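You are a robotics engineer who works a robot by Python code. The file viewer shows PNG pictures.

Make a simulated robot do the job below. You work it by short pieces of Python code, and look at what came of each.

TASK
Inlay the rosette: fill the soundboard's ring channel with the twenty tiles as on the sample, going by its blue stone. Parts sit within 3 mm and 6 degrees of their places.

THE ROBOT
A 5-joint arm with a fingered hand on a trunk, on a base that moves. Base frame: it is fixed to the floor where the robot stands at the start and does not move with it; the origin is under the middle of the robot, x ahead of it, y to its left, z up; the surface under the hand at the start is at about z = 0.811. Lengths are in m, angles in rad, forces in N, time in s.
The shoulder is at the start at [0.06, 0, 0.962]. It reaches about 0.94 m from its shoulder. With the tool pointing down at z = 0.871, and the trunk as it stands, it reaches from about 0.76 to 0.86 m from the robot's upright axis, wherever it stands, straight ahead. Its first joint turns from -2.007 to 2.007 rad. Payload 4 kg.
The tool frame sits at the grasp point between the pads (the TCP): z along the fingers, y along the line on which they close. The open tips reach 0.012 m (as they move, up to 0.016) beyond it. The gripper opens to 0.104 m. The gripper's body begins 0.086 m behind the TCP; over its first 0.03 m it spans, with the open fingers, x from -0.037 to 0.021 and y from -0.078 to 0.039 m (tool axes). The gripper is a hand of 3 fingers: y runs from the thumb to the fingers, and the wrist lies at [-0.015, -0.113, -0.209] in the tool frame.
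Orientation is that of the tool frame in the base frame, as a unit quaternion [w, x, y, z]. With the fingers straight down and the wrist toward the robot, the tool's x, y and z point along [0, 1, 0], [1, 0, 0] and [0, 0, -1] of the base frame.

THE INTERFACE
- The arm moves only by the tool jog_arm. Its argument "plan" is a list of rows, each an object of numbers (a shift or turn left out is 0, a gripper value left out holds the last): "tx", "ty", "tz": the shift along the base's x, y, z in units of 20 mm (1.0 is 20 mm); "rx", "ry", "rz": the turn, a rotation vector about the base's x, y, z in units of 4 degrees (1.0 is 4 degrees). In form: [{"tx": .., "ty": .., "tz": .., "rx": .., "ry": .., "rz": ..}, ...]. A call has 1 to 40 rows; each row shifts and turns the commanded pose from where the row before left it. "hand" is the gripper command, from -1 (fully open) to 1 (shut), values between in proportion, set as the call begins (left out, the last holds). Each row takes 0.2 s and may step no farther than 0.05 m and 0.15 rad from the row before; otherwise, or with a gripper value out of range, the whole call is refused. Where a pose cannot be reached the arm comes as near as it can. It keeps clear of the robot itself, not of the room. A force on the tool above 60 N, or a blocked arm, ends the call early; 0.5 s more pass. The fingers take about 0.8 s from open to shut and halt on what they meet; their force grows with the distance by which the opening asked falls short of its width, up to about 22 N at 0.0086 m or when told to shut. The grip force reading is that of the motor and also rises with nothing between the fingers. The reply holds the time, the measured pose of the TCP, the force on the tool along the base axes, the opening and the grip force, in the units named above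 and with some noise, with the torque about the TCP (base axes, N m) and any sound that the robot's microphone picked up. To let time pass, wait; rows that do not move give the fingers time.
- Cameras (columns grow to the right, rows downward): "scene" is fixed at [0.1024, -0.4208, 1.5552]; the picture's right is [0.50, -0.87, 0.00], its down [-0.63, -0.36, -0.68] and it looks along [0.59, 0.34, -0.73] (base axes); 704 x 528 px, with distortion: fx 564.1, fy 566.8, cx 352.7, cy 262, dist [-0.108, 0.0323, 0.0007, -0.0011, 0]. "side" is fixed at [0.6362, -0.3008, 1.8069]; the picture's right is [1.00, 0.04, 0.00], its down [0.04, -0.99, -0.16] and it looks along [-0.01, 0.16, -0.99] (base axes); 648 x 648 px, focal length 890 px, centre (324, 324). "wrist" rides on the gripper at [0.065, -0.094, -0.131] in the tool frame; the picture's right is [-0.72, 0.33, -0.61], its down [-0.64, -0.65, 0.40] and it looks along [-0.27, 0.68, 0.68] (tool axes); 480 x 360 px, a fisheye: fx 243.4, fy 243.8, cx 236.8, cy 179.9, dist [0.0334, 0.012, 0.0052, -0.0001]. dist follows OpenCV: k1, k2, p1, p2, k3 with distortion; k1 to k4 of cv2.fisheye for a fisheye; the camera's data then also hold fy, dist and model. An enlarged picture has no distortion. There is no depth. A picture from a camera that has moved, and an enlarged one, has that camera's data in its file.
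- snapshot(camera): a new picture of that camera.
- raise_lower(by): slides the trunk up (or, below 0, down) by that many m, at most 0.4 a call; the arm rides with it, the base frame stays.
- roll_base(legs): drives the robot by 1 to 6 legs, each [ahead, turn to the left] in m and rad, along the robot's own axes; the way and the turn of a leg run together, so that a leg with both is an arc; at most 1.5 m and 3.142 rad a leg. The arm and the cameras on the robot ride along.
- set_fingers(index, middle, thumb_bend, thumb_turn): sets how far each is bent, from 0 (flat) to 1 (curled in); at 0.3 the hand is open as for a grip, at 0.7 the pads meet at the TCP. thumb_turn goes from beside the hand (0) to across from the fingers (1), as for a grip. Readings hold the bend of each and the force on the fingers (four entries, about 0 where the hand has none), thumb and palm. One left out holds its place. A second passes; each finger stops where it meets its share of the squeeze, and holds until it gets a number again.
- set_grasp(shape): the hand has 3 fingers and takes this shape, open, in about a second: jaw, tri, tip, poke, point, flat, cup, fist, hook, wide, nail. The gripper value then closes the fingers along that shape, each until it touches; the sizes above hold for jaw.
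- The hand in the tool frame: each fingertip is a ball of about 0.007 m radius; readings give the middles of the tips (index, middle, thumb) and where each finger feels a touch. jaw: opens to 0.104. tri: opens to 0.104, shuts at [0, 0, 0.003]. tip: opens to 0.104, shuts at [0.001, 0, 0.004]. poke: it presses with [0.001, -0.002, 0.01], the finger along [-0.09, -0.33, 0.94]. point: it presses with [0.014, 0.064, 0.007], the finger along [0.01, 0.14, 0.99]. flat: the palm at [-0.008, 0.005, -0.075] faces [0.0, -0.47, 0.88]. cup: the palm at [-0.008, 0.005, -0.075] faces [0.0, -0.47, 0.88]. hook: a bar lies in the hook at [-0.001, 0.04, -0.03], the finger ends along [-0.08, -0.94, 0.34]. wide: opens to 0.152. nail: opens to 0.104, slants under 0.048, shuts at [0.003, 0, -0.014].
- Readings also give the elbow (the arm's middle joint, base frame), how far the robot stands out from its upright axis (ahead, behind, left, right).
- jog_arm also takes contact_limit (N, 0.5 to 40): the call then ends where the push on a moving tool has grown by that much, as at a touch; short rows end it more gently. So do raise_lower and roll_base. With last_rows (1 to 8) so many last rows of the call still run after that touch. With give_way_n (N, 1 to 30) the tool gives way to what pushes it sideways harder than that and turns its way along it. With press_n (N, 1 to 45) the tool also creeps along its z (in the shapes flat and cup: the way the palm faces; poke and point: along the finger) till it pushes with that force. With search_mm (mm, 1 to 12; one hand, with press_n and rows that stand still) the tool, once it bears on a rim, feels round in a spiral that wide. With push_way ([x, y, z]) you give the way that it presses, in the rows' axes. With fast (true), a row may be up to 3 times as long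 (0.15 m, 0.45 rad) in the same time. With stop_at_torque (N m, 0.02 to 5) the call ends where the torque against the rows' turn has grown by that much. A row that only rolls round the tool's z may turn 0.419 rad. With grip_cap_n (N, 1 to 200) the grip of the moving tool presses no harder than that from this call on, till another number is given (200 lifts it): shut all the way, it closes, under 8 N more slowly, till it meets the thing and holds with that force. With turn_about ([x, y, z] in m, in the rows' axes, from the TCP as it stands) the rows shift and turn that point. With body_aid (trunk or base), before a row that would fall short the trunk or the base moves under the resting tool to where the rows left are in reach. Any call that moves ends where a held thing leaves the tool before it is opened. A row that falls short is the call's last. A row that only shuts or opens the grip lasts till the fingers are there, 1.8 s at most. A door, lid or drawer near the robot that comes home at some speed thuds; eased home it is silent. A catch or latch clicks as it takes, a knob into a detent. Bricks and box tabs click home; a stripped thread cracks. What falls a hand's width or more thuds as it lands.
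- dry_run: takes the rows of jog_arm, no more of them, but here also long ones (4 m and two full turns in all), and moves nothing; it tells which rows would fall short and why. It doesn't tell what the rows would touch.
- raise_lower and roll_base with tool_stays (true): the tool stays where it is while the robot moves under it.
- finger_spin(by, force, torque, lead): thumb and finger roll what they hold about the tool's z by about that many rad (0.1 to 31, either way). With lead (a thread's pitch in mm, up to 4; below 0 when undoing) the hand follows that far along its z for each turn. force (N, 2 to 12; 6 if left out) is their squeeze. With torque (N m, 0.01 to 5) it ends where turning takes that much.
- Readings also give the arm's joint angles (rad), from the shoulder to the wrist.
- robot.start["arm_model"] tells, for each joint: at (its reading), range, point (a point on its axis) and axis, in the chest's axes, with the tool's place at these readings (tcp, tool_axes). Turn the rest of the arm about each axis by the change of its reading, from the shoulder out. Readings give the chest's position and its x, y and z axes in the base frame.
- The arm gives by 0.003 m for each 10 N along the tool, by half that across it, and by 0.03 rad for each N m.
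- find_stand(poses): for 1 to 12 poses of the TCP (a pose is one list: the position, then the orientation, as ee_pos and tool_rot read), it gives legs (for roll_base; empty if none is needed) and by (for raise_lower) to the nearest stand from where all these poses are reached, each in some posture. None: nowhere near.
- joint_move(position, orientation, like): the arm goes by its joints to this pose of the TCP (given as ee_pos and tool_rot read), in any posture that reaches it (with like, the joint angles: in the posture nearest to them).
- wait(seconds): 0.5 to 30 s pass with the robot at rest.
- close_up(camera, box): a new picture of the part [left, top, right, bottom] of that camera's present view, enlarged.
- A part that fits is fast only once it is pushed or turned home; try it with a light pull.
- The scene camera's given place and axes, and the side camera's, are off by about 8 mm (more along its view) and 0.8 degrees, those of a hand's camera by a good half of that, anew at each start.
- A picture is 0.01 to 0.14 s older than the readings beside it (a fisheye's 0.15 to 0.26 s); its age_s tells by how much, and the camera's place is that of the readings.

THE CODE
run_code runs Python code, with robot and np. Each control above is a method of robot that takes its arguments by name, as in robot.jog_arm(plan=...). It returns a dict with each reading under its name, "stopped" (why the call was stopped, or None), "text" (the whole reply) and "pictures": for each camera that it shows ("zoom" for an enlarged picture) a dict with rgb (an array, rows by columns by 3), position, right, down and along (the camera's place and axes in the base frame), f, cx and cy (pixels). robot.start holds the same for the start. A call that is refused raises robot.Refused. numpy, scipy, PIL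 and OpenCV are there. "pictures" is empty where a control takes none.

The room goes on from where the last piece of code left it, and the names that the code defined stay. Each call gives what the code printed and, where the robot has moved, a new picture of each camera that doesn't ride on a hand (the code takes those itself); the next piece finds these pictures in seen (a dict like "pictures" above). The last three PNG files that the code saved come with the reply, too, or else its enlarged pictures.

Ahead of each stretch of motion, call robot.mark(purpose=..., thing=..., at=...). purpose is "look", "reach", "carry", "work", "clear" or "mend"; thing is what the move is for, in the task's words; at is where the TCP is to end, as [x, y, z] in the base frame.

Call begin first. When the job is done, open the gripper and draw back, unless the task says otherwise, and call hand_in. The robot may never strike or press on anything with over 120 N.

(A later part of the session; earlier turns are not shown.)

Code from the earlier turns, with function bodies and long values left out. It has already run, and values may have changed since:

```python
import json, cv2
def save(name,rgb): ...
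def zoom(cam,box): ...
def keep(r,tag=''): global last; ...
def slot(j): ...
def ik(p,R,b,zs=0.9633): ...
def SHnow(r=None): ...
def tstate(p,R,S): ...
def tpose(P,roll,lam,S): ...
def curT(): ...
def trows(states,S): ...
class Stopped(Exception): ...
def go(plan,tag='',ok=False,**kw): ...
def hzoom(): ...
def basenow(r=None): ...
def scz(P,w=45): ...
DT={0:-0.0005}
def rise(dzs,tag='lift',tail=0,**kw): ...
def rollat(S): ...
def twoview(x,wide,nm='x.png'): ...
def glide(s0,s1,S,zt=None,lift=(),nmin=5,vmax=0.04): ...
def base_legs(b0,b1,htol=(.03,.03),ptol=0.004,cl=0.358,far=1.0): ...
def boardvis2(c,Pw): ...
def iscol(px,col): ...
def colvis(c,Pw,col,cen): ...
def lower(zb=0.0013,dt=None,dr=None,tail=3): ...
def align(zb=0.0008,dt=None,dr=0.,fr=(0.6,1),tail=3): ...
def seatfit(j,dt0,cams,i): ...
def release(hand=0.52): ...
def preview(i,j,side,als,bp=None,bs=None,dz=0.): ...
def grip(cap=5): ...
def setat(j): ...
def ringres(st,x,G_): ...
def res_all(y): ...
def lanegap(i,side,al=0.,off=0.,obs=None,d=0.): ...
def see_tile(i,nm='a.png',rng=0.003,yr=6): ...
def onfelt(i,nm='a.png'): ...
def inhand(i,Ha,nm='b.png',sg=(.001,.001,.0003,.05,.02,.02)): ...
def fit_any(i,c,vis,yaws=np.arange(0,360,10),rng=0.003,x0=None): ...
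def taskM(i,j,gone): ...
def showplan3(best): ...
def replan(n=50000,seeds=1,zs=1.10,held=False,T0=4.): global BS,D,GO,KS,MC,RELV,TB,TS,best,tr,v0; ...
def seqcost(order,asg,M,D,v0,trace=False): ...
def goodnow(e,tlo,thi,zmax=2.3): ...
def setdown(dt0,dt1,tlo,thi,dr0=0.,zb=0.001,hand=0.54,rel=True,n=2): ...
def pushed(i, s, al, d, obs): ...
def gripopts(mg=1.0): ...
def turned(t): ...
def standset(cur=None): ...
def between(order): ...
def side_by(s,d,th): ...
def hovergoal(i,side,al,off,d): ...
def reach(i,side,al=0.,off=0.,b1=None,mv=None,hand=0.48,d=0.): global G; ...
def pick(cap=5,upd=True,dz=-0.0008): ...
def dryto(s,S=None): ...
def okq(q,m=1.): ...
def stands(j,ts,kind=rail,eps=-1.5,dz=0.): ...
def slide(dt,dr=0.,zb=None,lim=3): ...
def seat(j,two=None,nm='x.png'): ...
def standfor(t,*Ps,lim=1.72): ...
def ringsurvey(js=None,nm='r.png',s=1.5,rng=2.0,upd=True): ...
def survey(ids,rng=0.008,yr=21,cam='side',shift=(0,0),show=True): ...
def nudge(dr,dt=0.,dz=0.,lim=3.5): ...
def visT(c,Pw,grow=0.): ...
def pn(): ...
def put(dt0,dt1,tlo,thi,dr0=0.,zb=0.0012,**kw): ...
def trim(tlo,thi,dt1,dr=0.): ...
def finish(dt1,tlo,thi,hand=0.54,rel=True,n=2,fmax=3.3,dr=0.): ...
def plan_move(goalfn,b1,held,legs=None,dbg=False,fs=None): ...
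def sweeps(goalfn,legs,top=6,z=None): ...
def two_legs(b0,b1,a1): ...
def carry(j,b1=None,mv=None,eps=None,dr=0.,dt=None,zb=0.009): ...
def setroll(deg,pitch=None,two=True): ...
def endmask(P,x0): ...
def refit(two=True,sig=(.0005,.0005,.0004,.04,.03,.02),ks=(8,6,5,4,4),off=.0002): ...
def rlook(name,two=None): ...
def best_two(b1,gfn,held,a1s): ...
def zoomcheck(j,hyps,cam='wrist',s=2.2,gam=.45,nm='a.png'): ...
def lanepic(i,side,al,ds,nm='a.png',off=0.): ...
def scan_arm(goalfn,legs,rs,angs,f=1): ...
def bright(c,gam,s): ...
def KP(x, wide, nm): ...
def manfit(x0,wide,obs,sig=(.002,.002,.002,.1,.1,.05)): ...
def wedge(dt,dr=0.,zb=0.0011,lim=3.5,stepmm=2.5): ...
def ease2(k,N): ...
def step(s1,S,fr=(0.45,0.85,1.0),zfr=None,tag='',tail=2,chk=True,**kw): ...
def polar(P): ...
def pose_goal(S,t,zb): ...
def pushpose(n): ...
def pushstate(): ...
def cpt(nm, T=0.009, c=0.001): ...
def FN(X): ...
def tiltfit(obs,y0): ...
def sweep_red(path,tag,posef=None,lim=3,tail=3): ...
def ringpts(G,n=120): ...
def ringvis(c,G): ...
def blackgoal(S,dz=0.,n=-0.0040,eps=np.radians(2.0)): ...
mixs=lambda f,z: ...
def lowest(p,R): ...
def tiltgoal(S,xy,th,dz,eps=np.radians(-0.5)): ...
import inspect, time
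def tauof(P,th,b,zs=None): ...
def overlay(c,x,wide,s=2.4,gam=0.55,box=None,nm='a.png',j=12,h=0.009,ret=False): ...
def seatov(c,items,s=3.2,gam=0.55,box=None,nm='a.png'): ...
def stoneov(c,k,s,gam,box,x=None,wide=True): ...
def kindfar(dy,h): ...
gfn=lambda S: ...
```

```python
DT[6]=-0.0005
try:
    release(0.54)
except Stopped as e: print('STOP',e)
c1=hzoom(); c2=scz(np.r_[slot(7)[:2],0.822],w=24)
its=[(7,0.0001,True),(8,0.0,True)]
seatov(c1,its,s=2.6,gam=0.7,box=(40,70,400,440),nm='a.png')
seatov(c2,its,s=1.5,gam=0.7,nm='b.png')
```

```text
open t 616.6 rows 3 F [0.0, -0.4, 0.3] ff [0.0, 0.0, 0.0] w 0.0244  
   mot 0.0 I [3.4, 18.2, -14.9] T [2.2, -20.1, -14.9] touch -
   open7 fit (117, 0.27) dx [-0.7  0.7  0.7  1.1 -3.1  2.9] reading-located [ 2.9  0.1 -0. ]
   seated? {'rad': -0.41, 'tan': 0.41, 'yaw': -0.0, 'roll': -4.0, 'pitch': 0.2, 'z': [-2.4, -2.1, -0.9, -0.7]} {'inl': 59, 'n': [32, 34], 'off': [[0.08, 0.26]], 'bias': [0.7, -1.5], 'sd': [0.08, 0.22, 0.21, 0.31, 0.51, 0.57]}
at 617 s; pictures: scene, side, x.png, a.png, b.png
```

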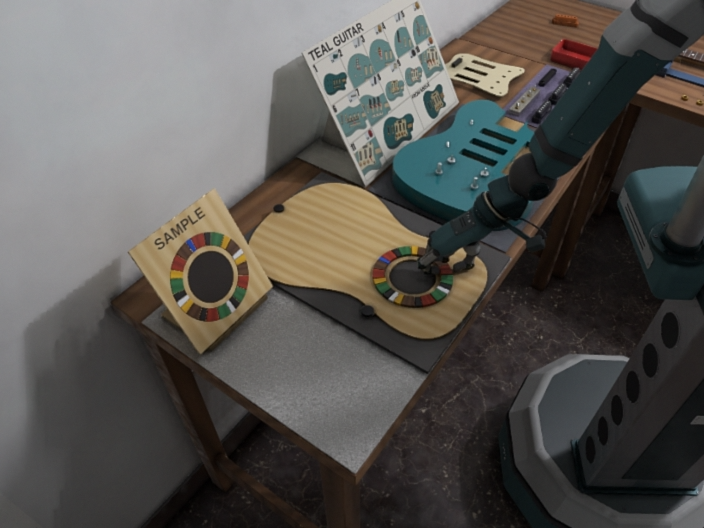

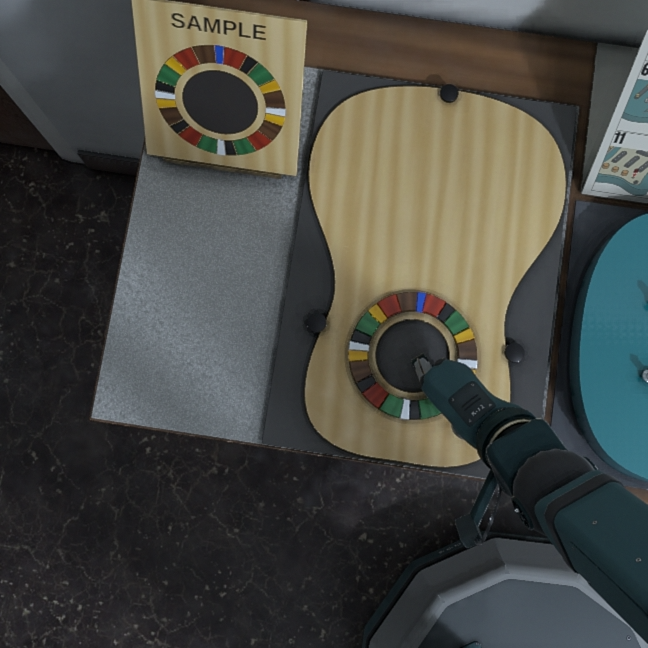

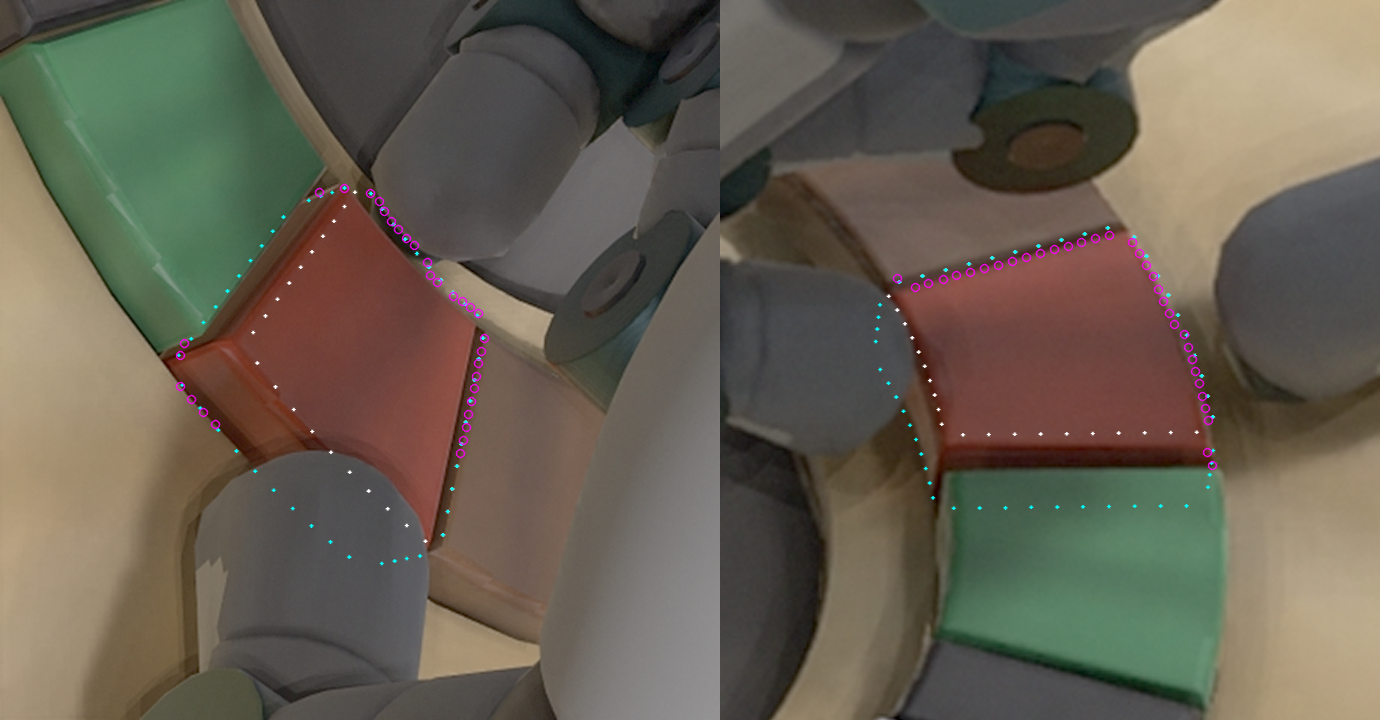

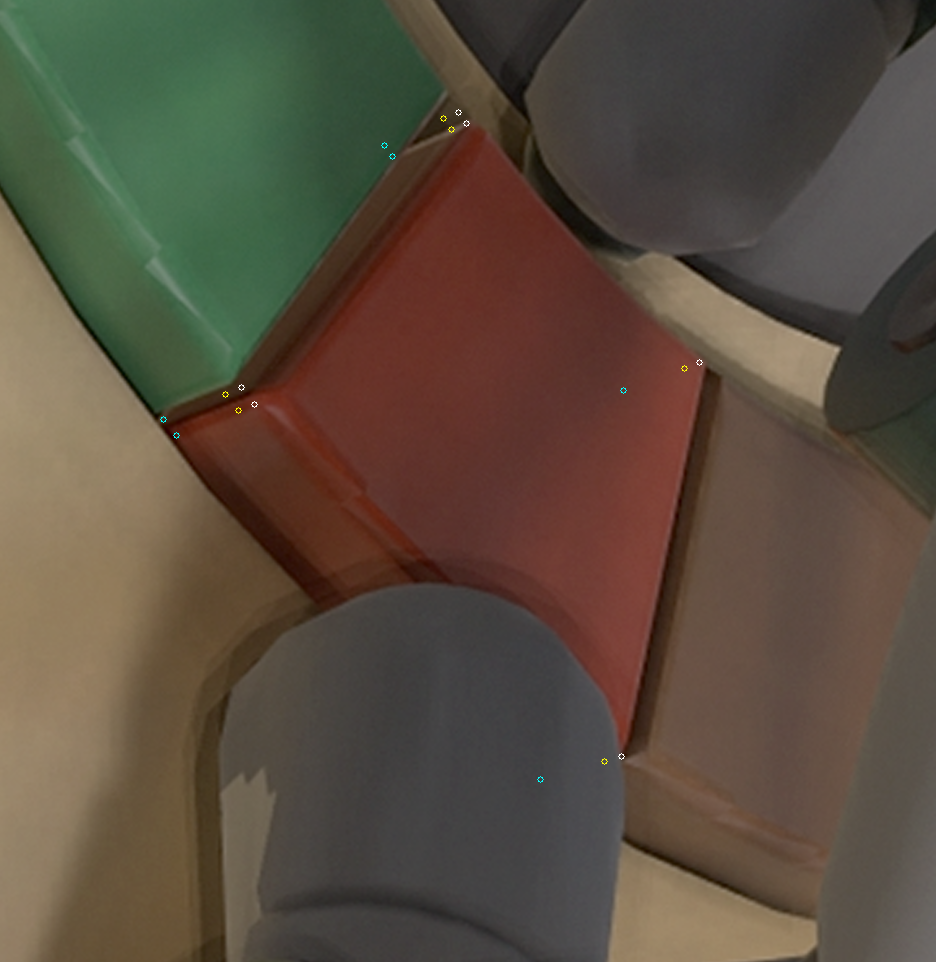

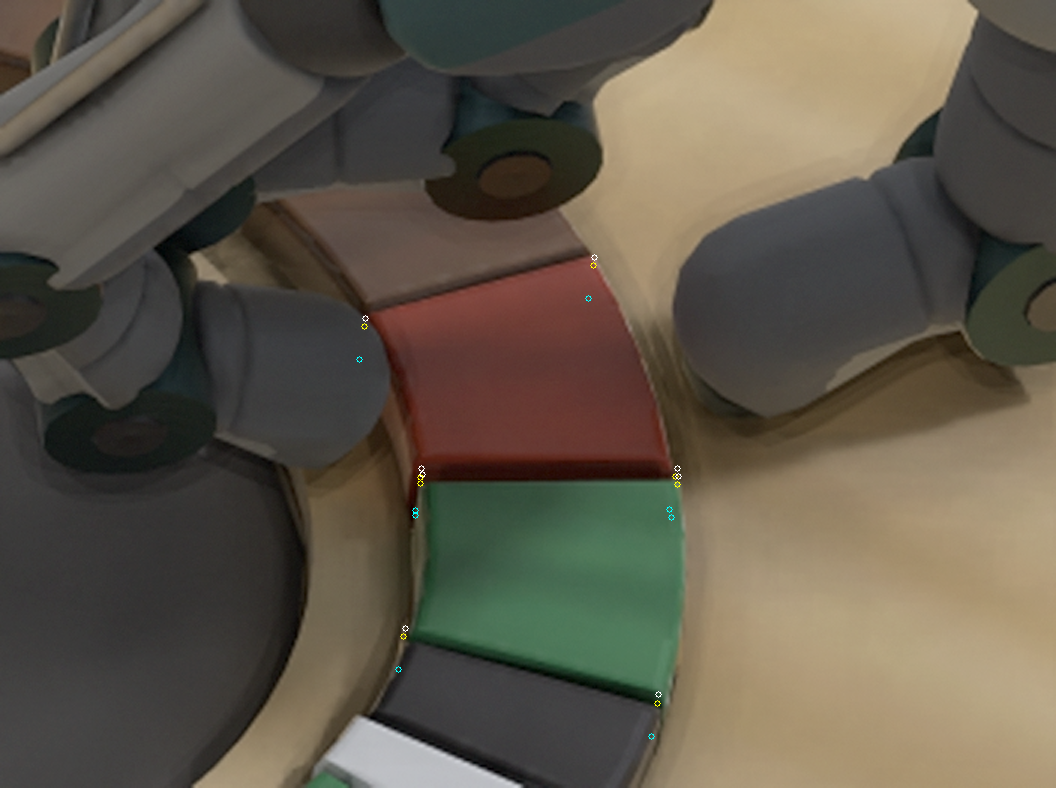

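```python
S=SHnow(); s0=tstate(*curT(),S)
u=(S[:2]-s0[0][:2]); u/=np.linalg.norm(u)
lift=(0.005,0.01,0.015,0.02)
sA=(s0[0]+np.r_[0,0,sum(lift)],s0[1],s0[2])
sB=(np.r_[s0[0][:2]+0.075*u,s0[0][2]+0.14],s0[1]*0.5,s0[2])
pB,RB=tpose(*sB,S)[:2]
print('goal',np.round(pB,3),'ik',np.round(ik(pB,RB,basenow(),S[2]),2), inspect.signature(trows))
mix=lambda f:(sA[0]+f*(sB[0]-sA[0]),sA[1]+f*(sB[1]-sA[1]),sA[2])
states=[mix(f) for f in (0.2,0.42,0.65,0.85,1.0)]
pl=trows([sA]+states,S); print(len(pl),pl[:2])
print(robot.dry_run(plan=pl)['text'][:300])
```

```text
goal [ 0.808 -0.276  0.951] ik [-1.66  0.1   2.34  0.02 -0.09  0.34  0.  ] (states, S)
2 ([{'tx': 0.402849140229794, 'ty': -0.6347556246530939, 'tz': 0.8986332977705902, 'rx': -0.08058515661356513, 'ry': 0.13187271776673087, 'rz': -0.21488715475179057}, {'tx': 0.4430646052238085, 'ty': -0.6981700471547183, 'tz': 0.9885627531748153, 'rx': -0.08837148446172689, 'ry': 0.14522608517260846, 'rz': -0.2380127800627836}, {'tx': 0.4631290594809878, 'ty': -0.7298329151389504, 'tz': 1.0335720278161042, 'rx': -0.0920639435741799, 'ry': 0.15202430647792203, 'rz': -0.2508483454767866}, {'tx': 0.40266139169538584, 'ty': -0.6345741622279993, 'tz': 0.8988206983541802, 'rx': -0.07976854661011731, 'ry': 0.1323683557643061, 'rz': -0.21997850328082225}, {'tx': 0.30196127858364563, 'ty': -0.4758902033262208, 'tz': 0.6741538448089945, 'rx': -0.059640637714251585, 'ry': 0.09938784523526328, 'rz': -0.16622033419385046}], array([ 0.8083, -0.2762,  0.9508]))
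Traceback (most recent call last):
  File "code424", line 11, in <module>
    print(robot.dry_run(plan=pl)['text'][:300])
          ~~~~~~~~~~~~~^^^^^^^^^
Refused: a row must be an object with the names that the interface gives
at 617 s; pictures: none, as the robot has not moved
```

```python
rows_,_=trows([sA]+states,S)
full=[dict(tz=d/0.02) for d in lift]+rows_
txt=robot.dry_run(plan=full)['text']; print(txt[:200])
robot.mark(purpose='clear',thing='the finished rosette',at=[round(float(v),3) for v in pB])
try:
    rise(lift)
    go(rows_+[{}],'back',hand=-1)
except Stopped as e: print('STOP',e)
print(last['ee_pos'],last['grip_width'],last['stopped'])
```

```text
every row is in reach
fingertips at the last pose, as now bent (base frame): [[0.797, -0.264, 0.965], [0.818, -0.278, 0.999], [0.82, -0.296, 0.965]]
lift t 617.9 rows 4 F [0.0, -0.7, 0.6] ff [0.1, 0.1, 0.0] w 0.0244  
back t 619.5 rows 6 F [0.2, -0.5, -0.1] ff [0.0, 0.0, 0.0] w 0.0985  
[0.8125, -0.2779, 0.9497] 0.0985 None
at 619 s; pictures: scene, side
```

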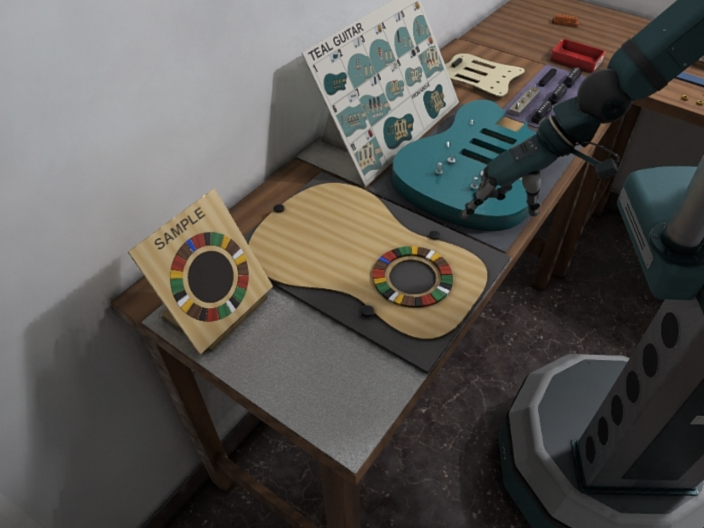

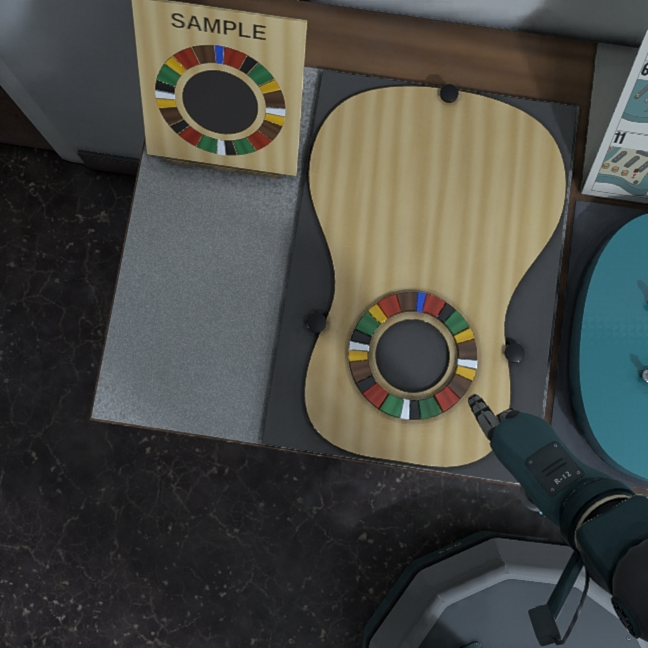

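```python
for j in (6,7,10,11,12): DT[j]=0.0
DT[5]=0.0
ringsurvey(upd=False,nm='r.png')
zs=zoom('side',[140,20,300,180]); zr=zoom('side',[333,275,493,435])
A_=cv2.resize(zs['rgb'],(760,760),interpolation=cv2.INTER_CUBIC); B_=cv2.resize(zr['rgb'],(760,760),interpolation=cv2.INTER_CUBIC)
save('a.png',np.hstack([A_,B_]))
z3=zoom('scene',[360,236,468,317]); save('b.png',bright(z3,0.7,1.9))
```

```text
tan 0:+0.1 1:-0.9 2:-0.5 3:+0.1 4:-0.5 5:+0.3 6:+0.8 7:+1.1 8:-0.6 9:-0.1 10:+0.7 11:-0.5 12:+0.3 13:+0.2 14:-0.8 15:+0.4 16:-1.2 17:-1.7 18:-1.4 19:-0.9
at 619 s; pictures: r.png, a.png, b.png
```

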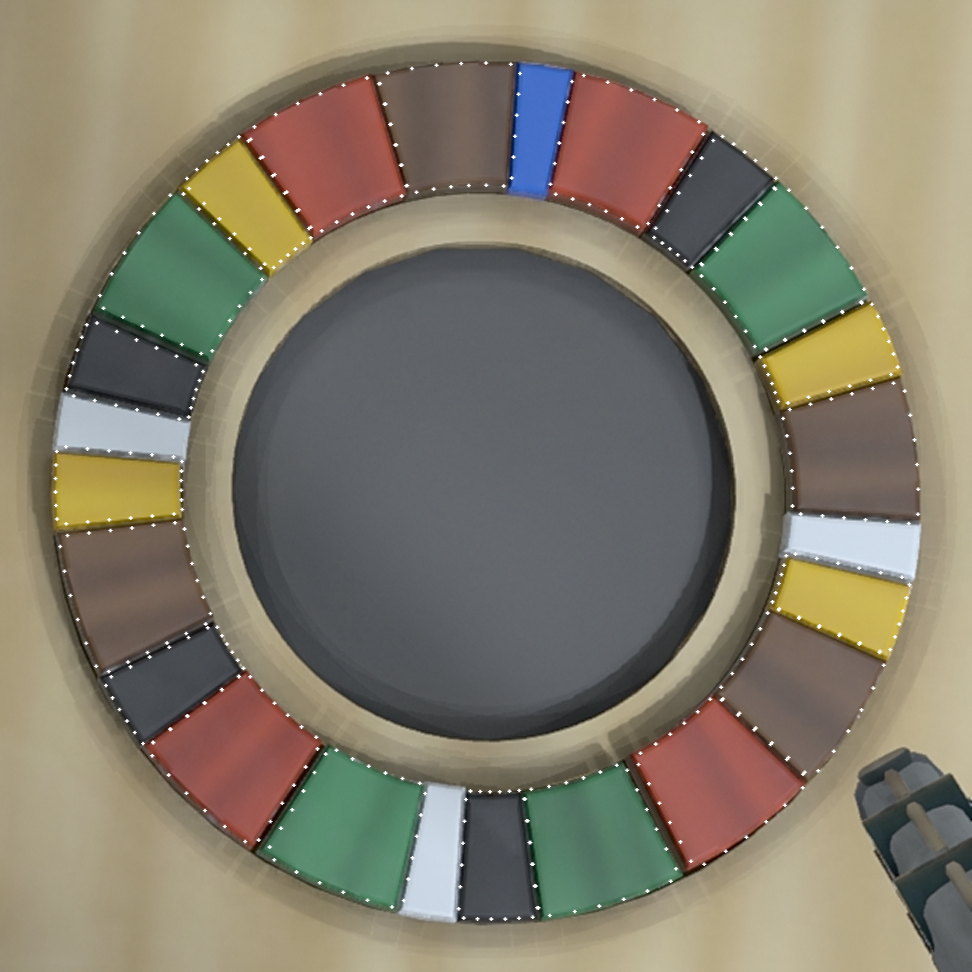

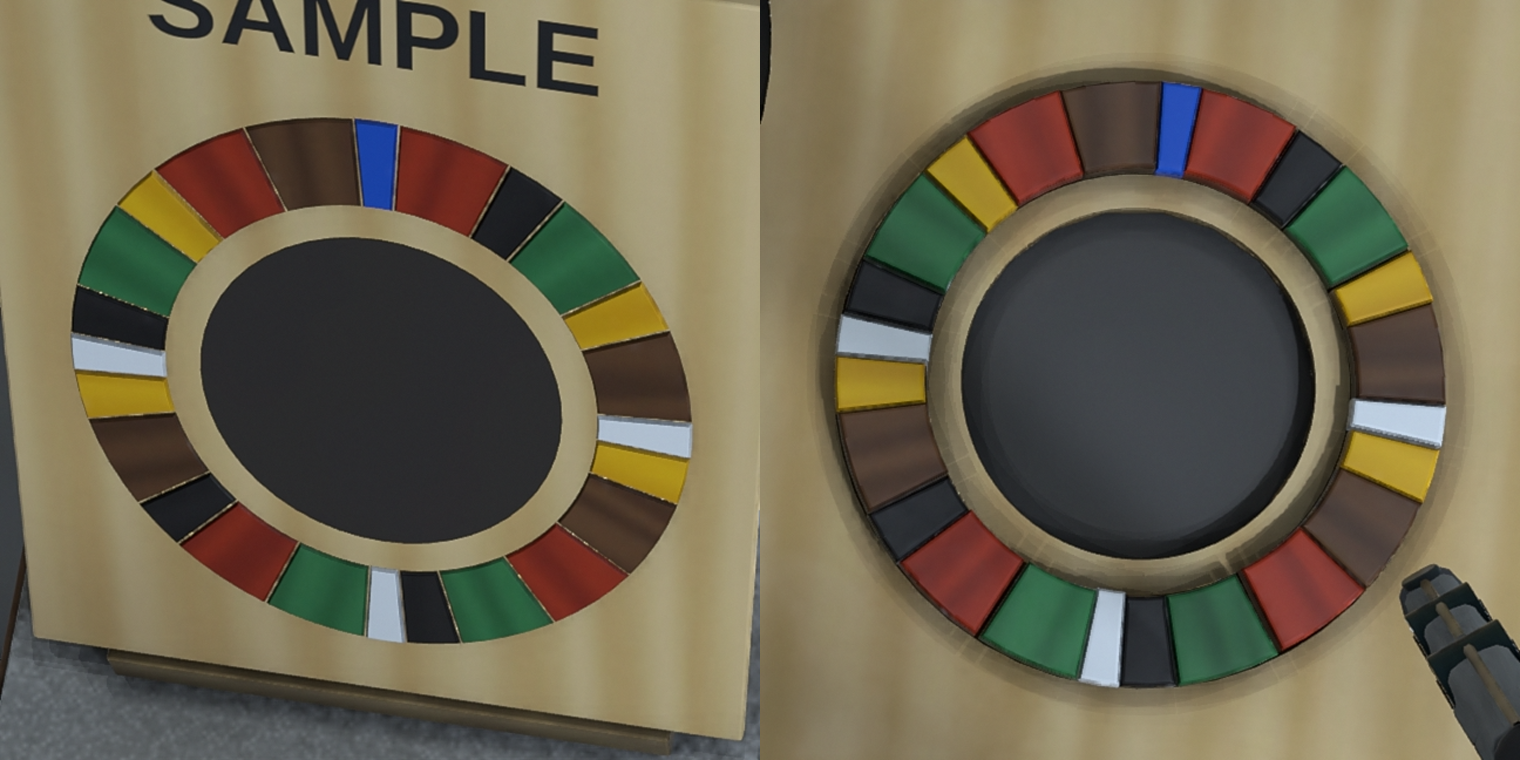

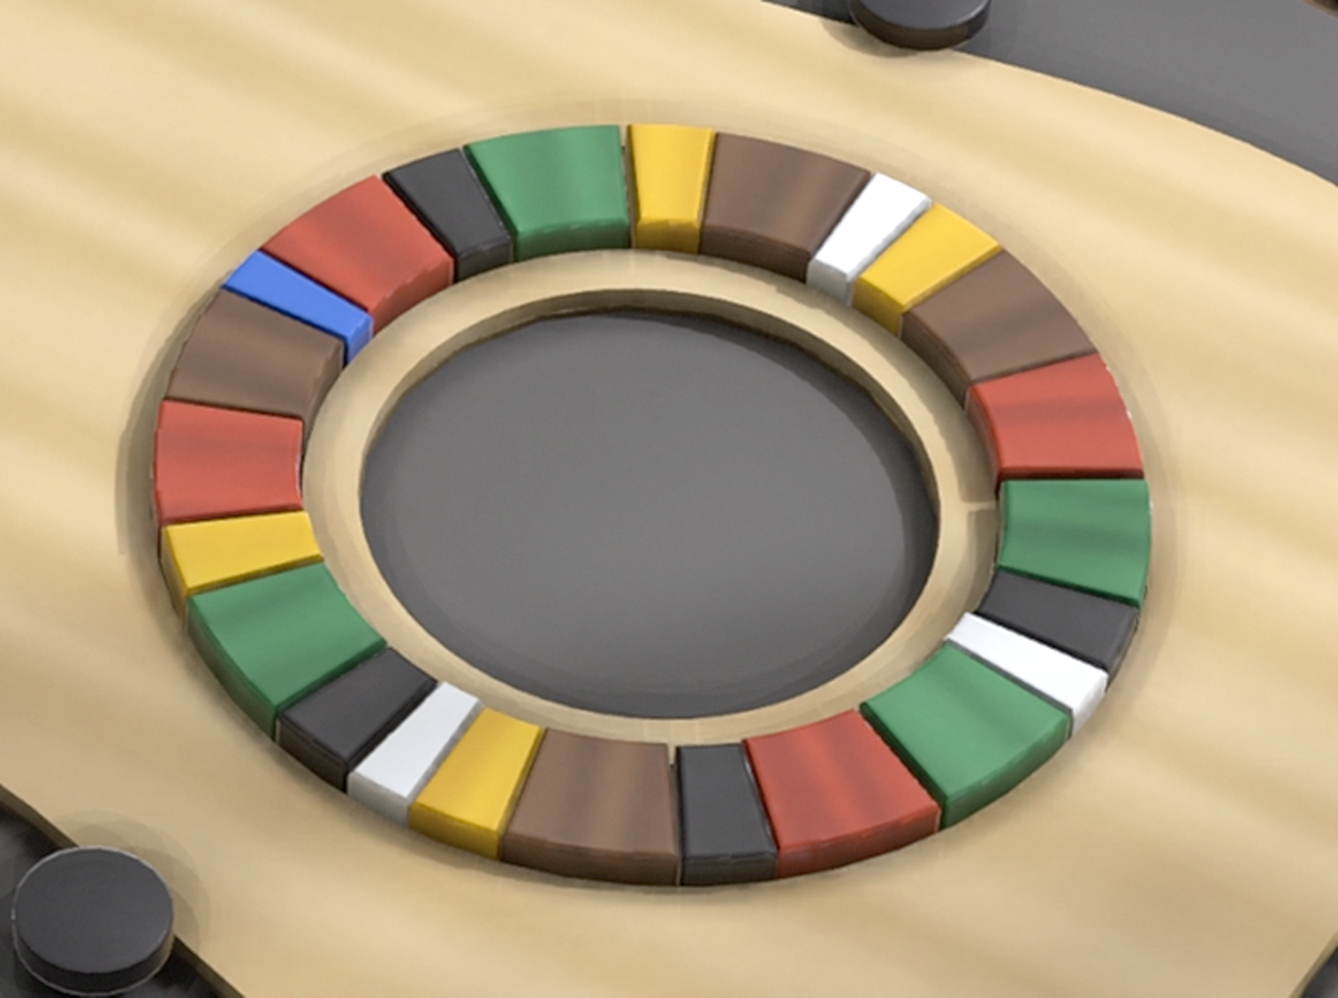

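```python
s0_=robot.start['pictures']
n1=robot.snapshot(camera='scene')['pictures']['scene']['rgb']; n2=robot.snapshot(camera='side')['pictures']['side']['rgb']
save('a.png',np.hstack([s0_['scene']['rgb'],n1])); save('b.png',np.hstack([s0_['side']['rgb'],n2]))
```

```text
at 619 s; pictures: a.png, b.png
```

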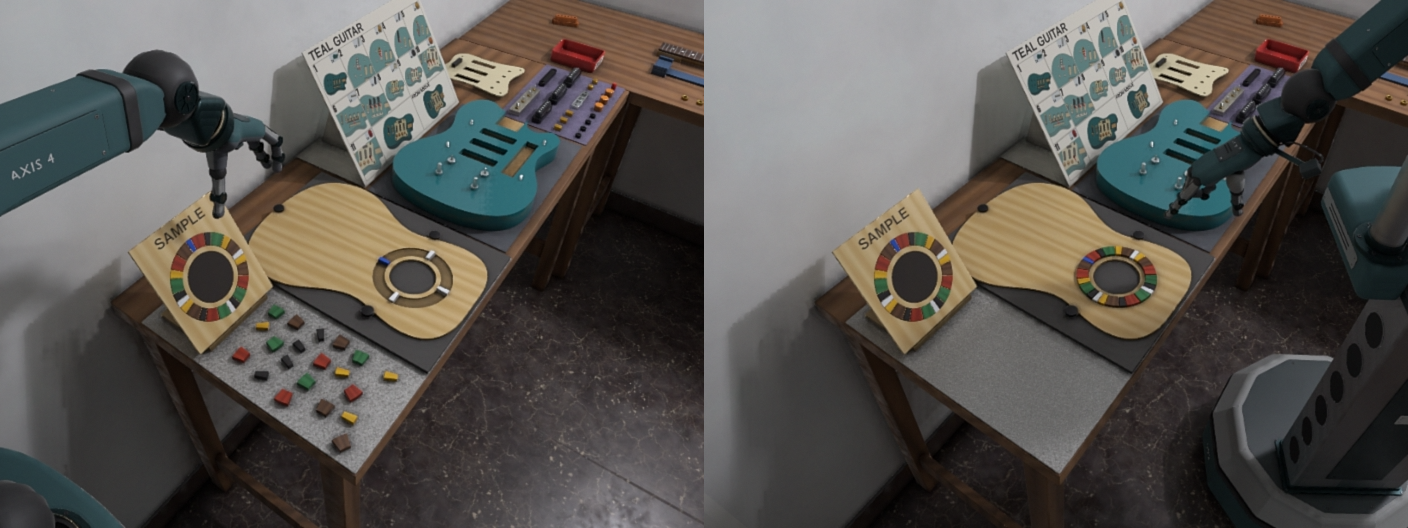

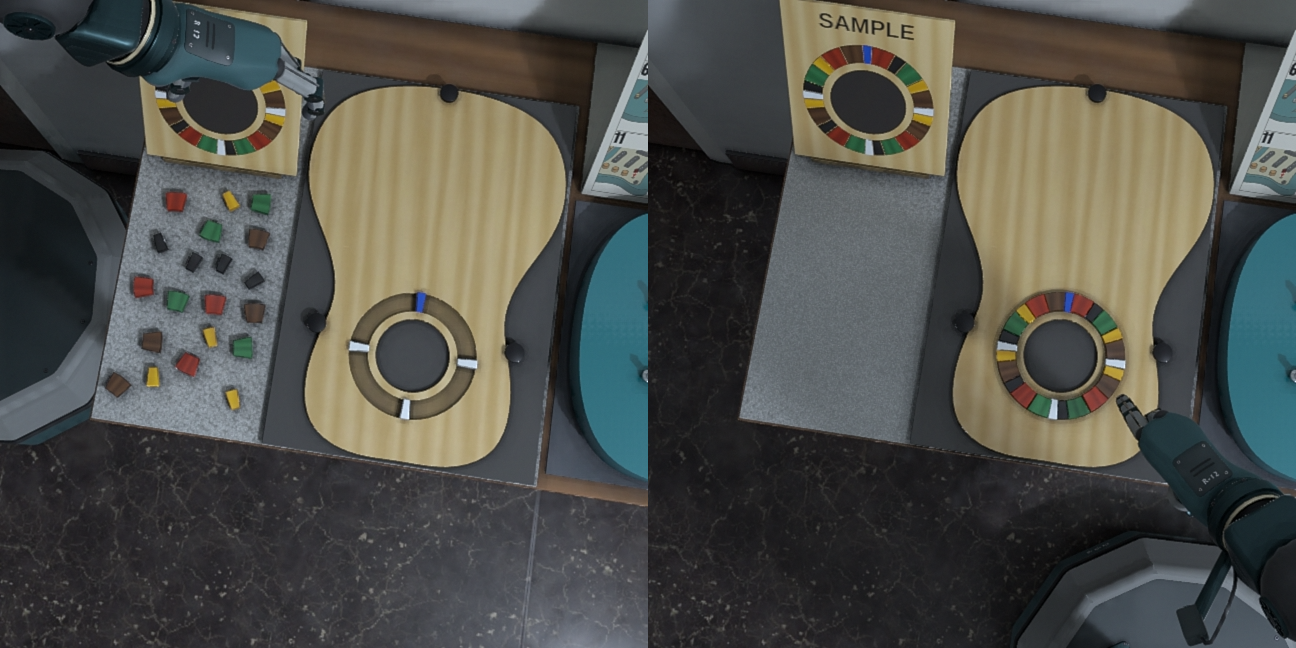

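Request:
hand_in()

```text
Handed in.
```

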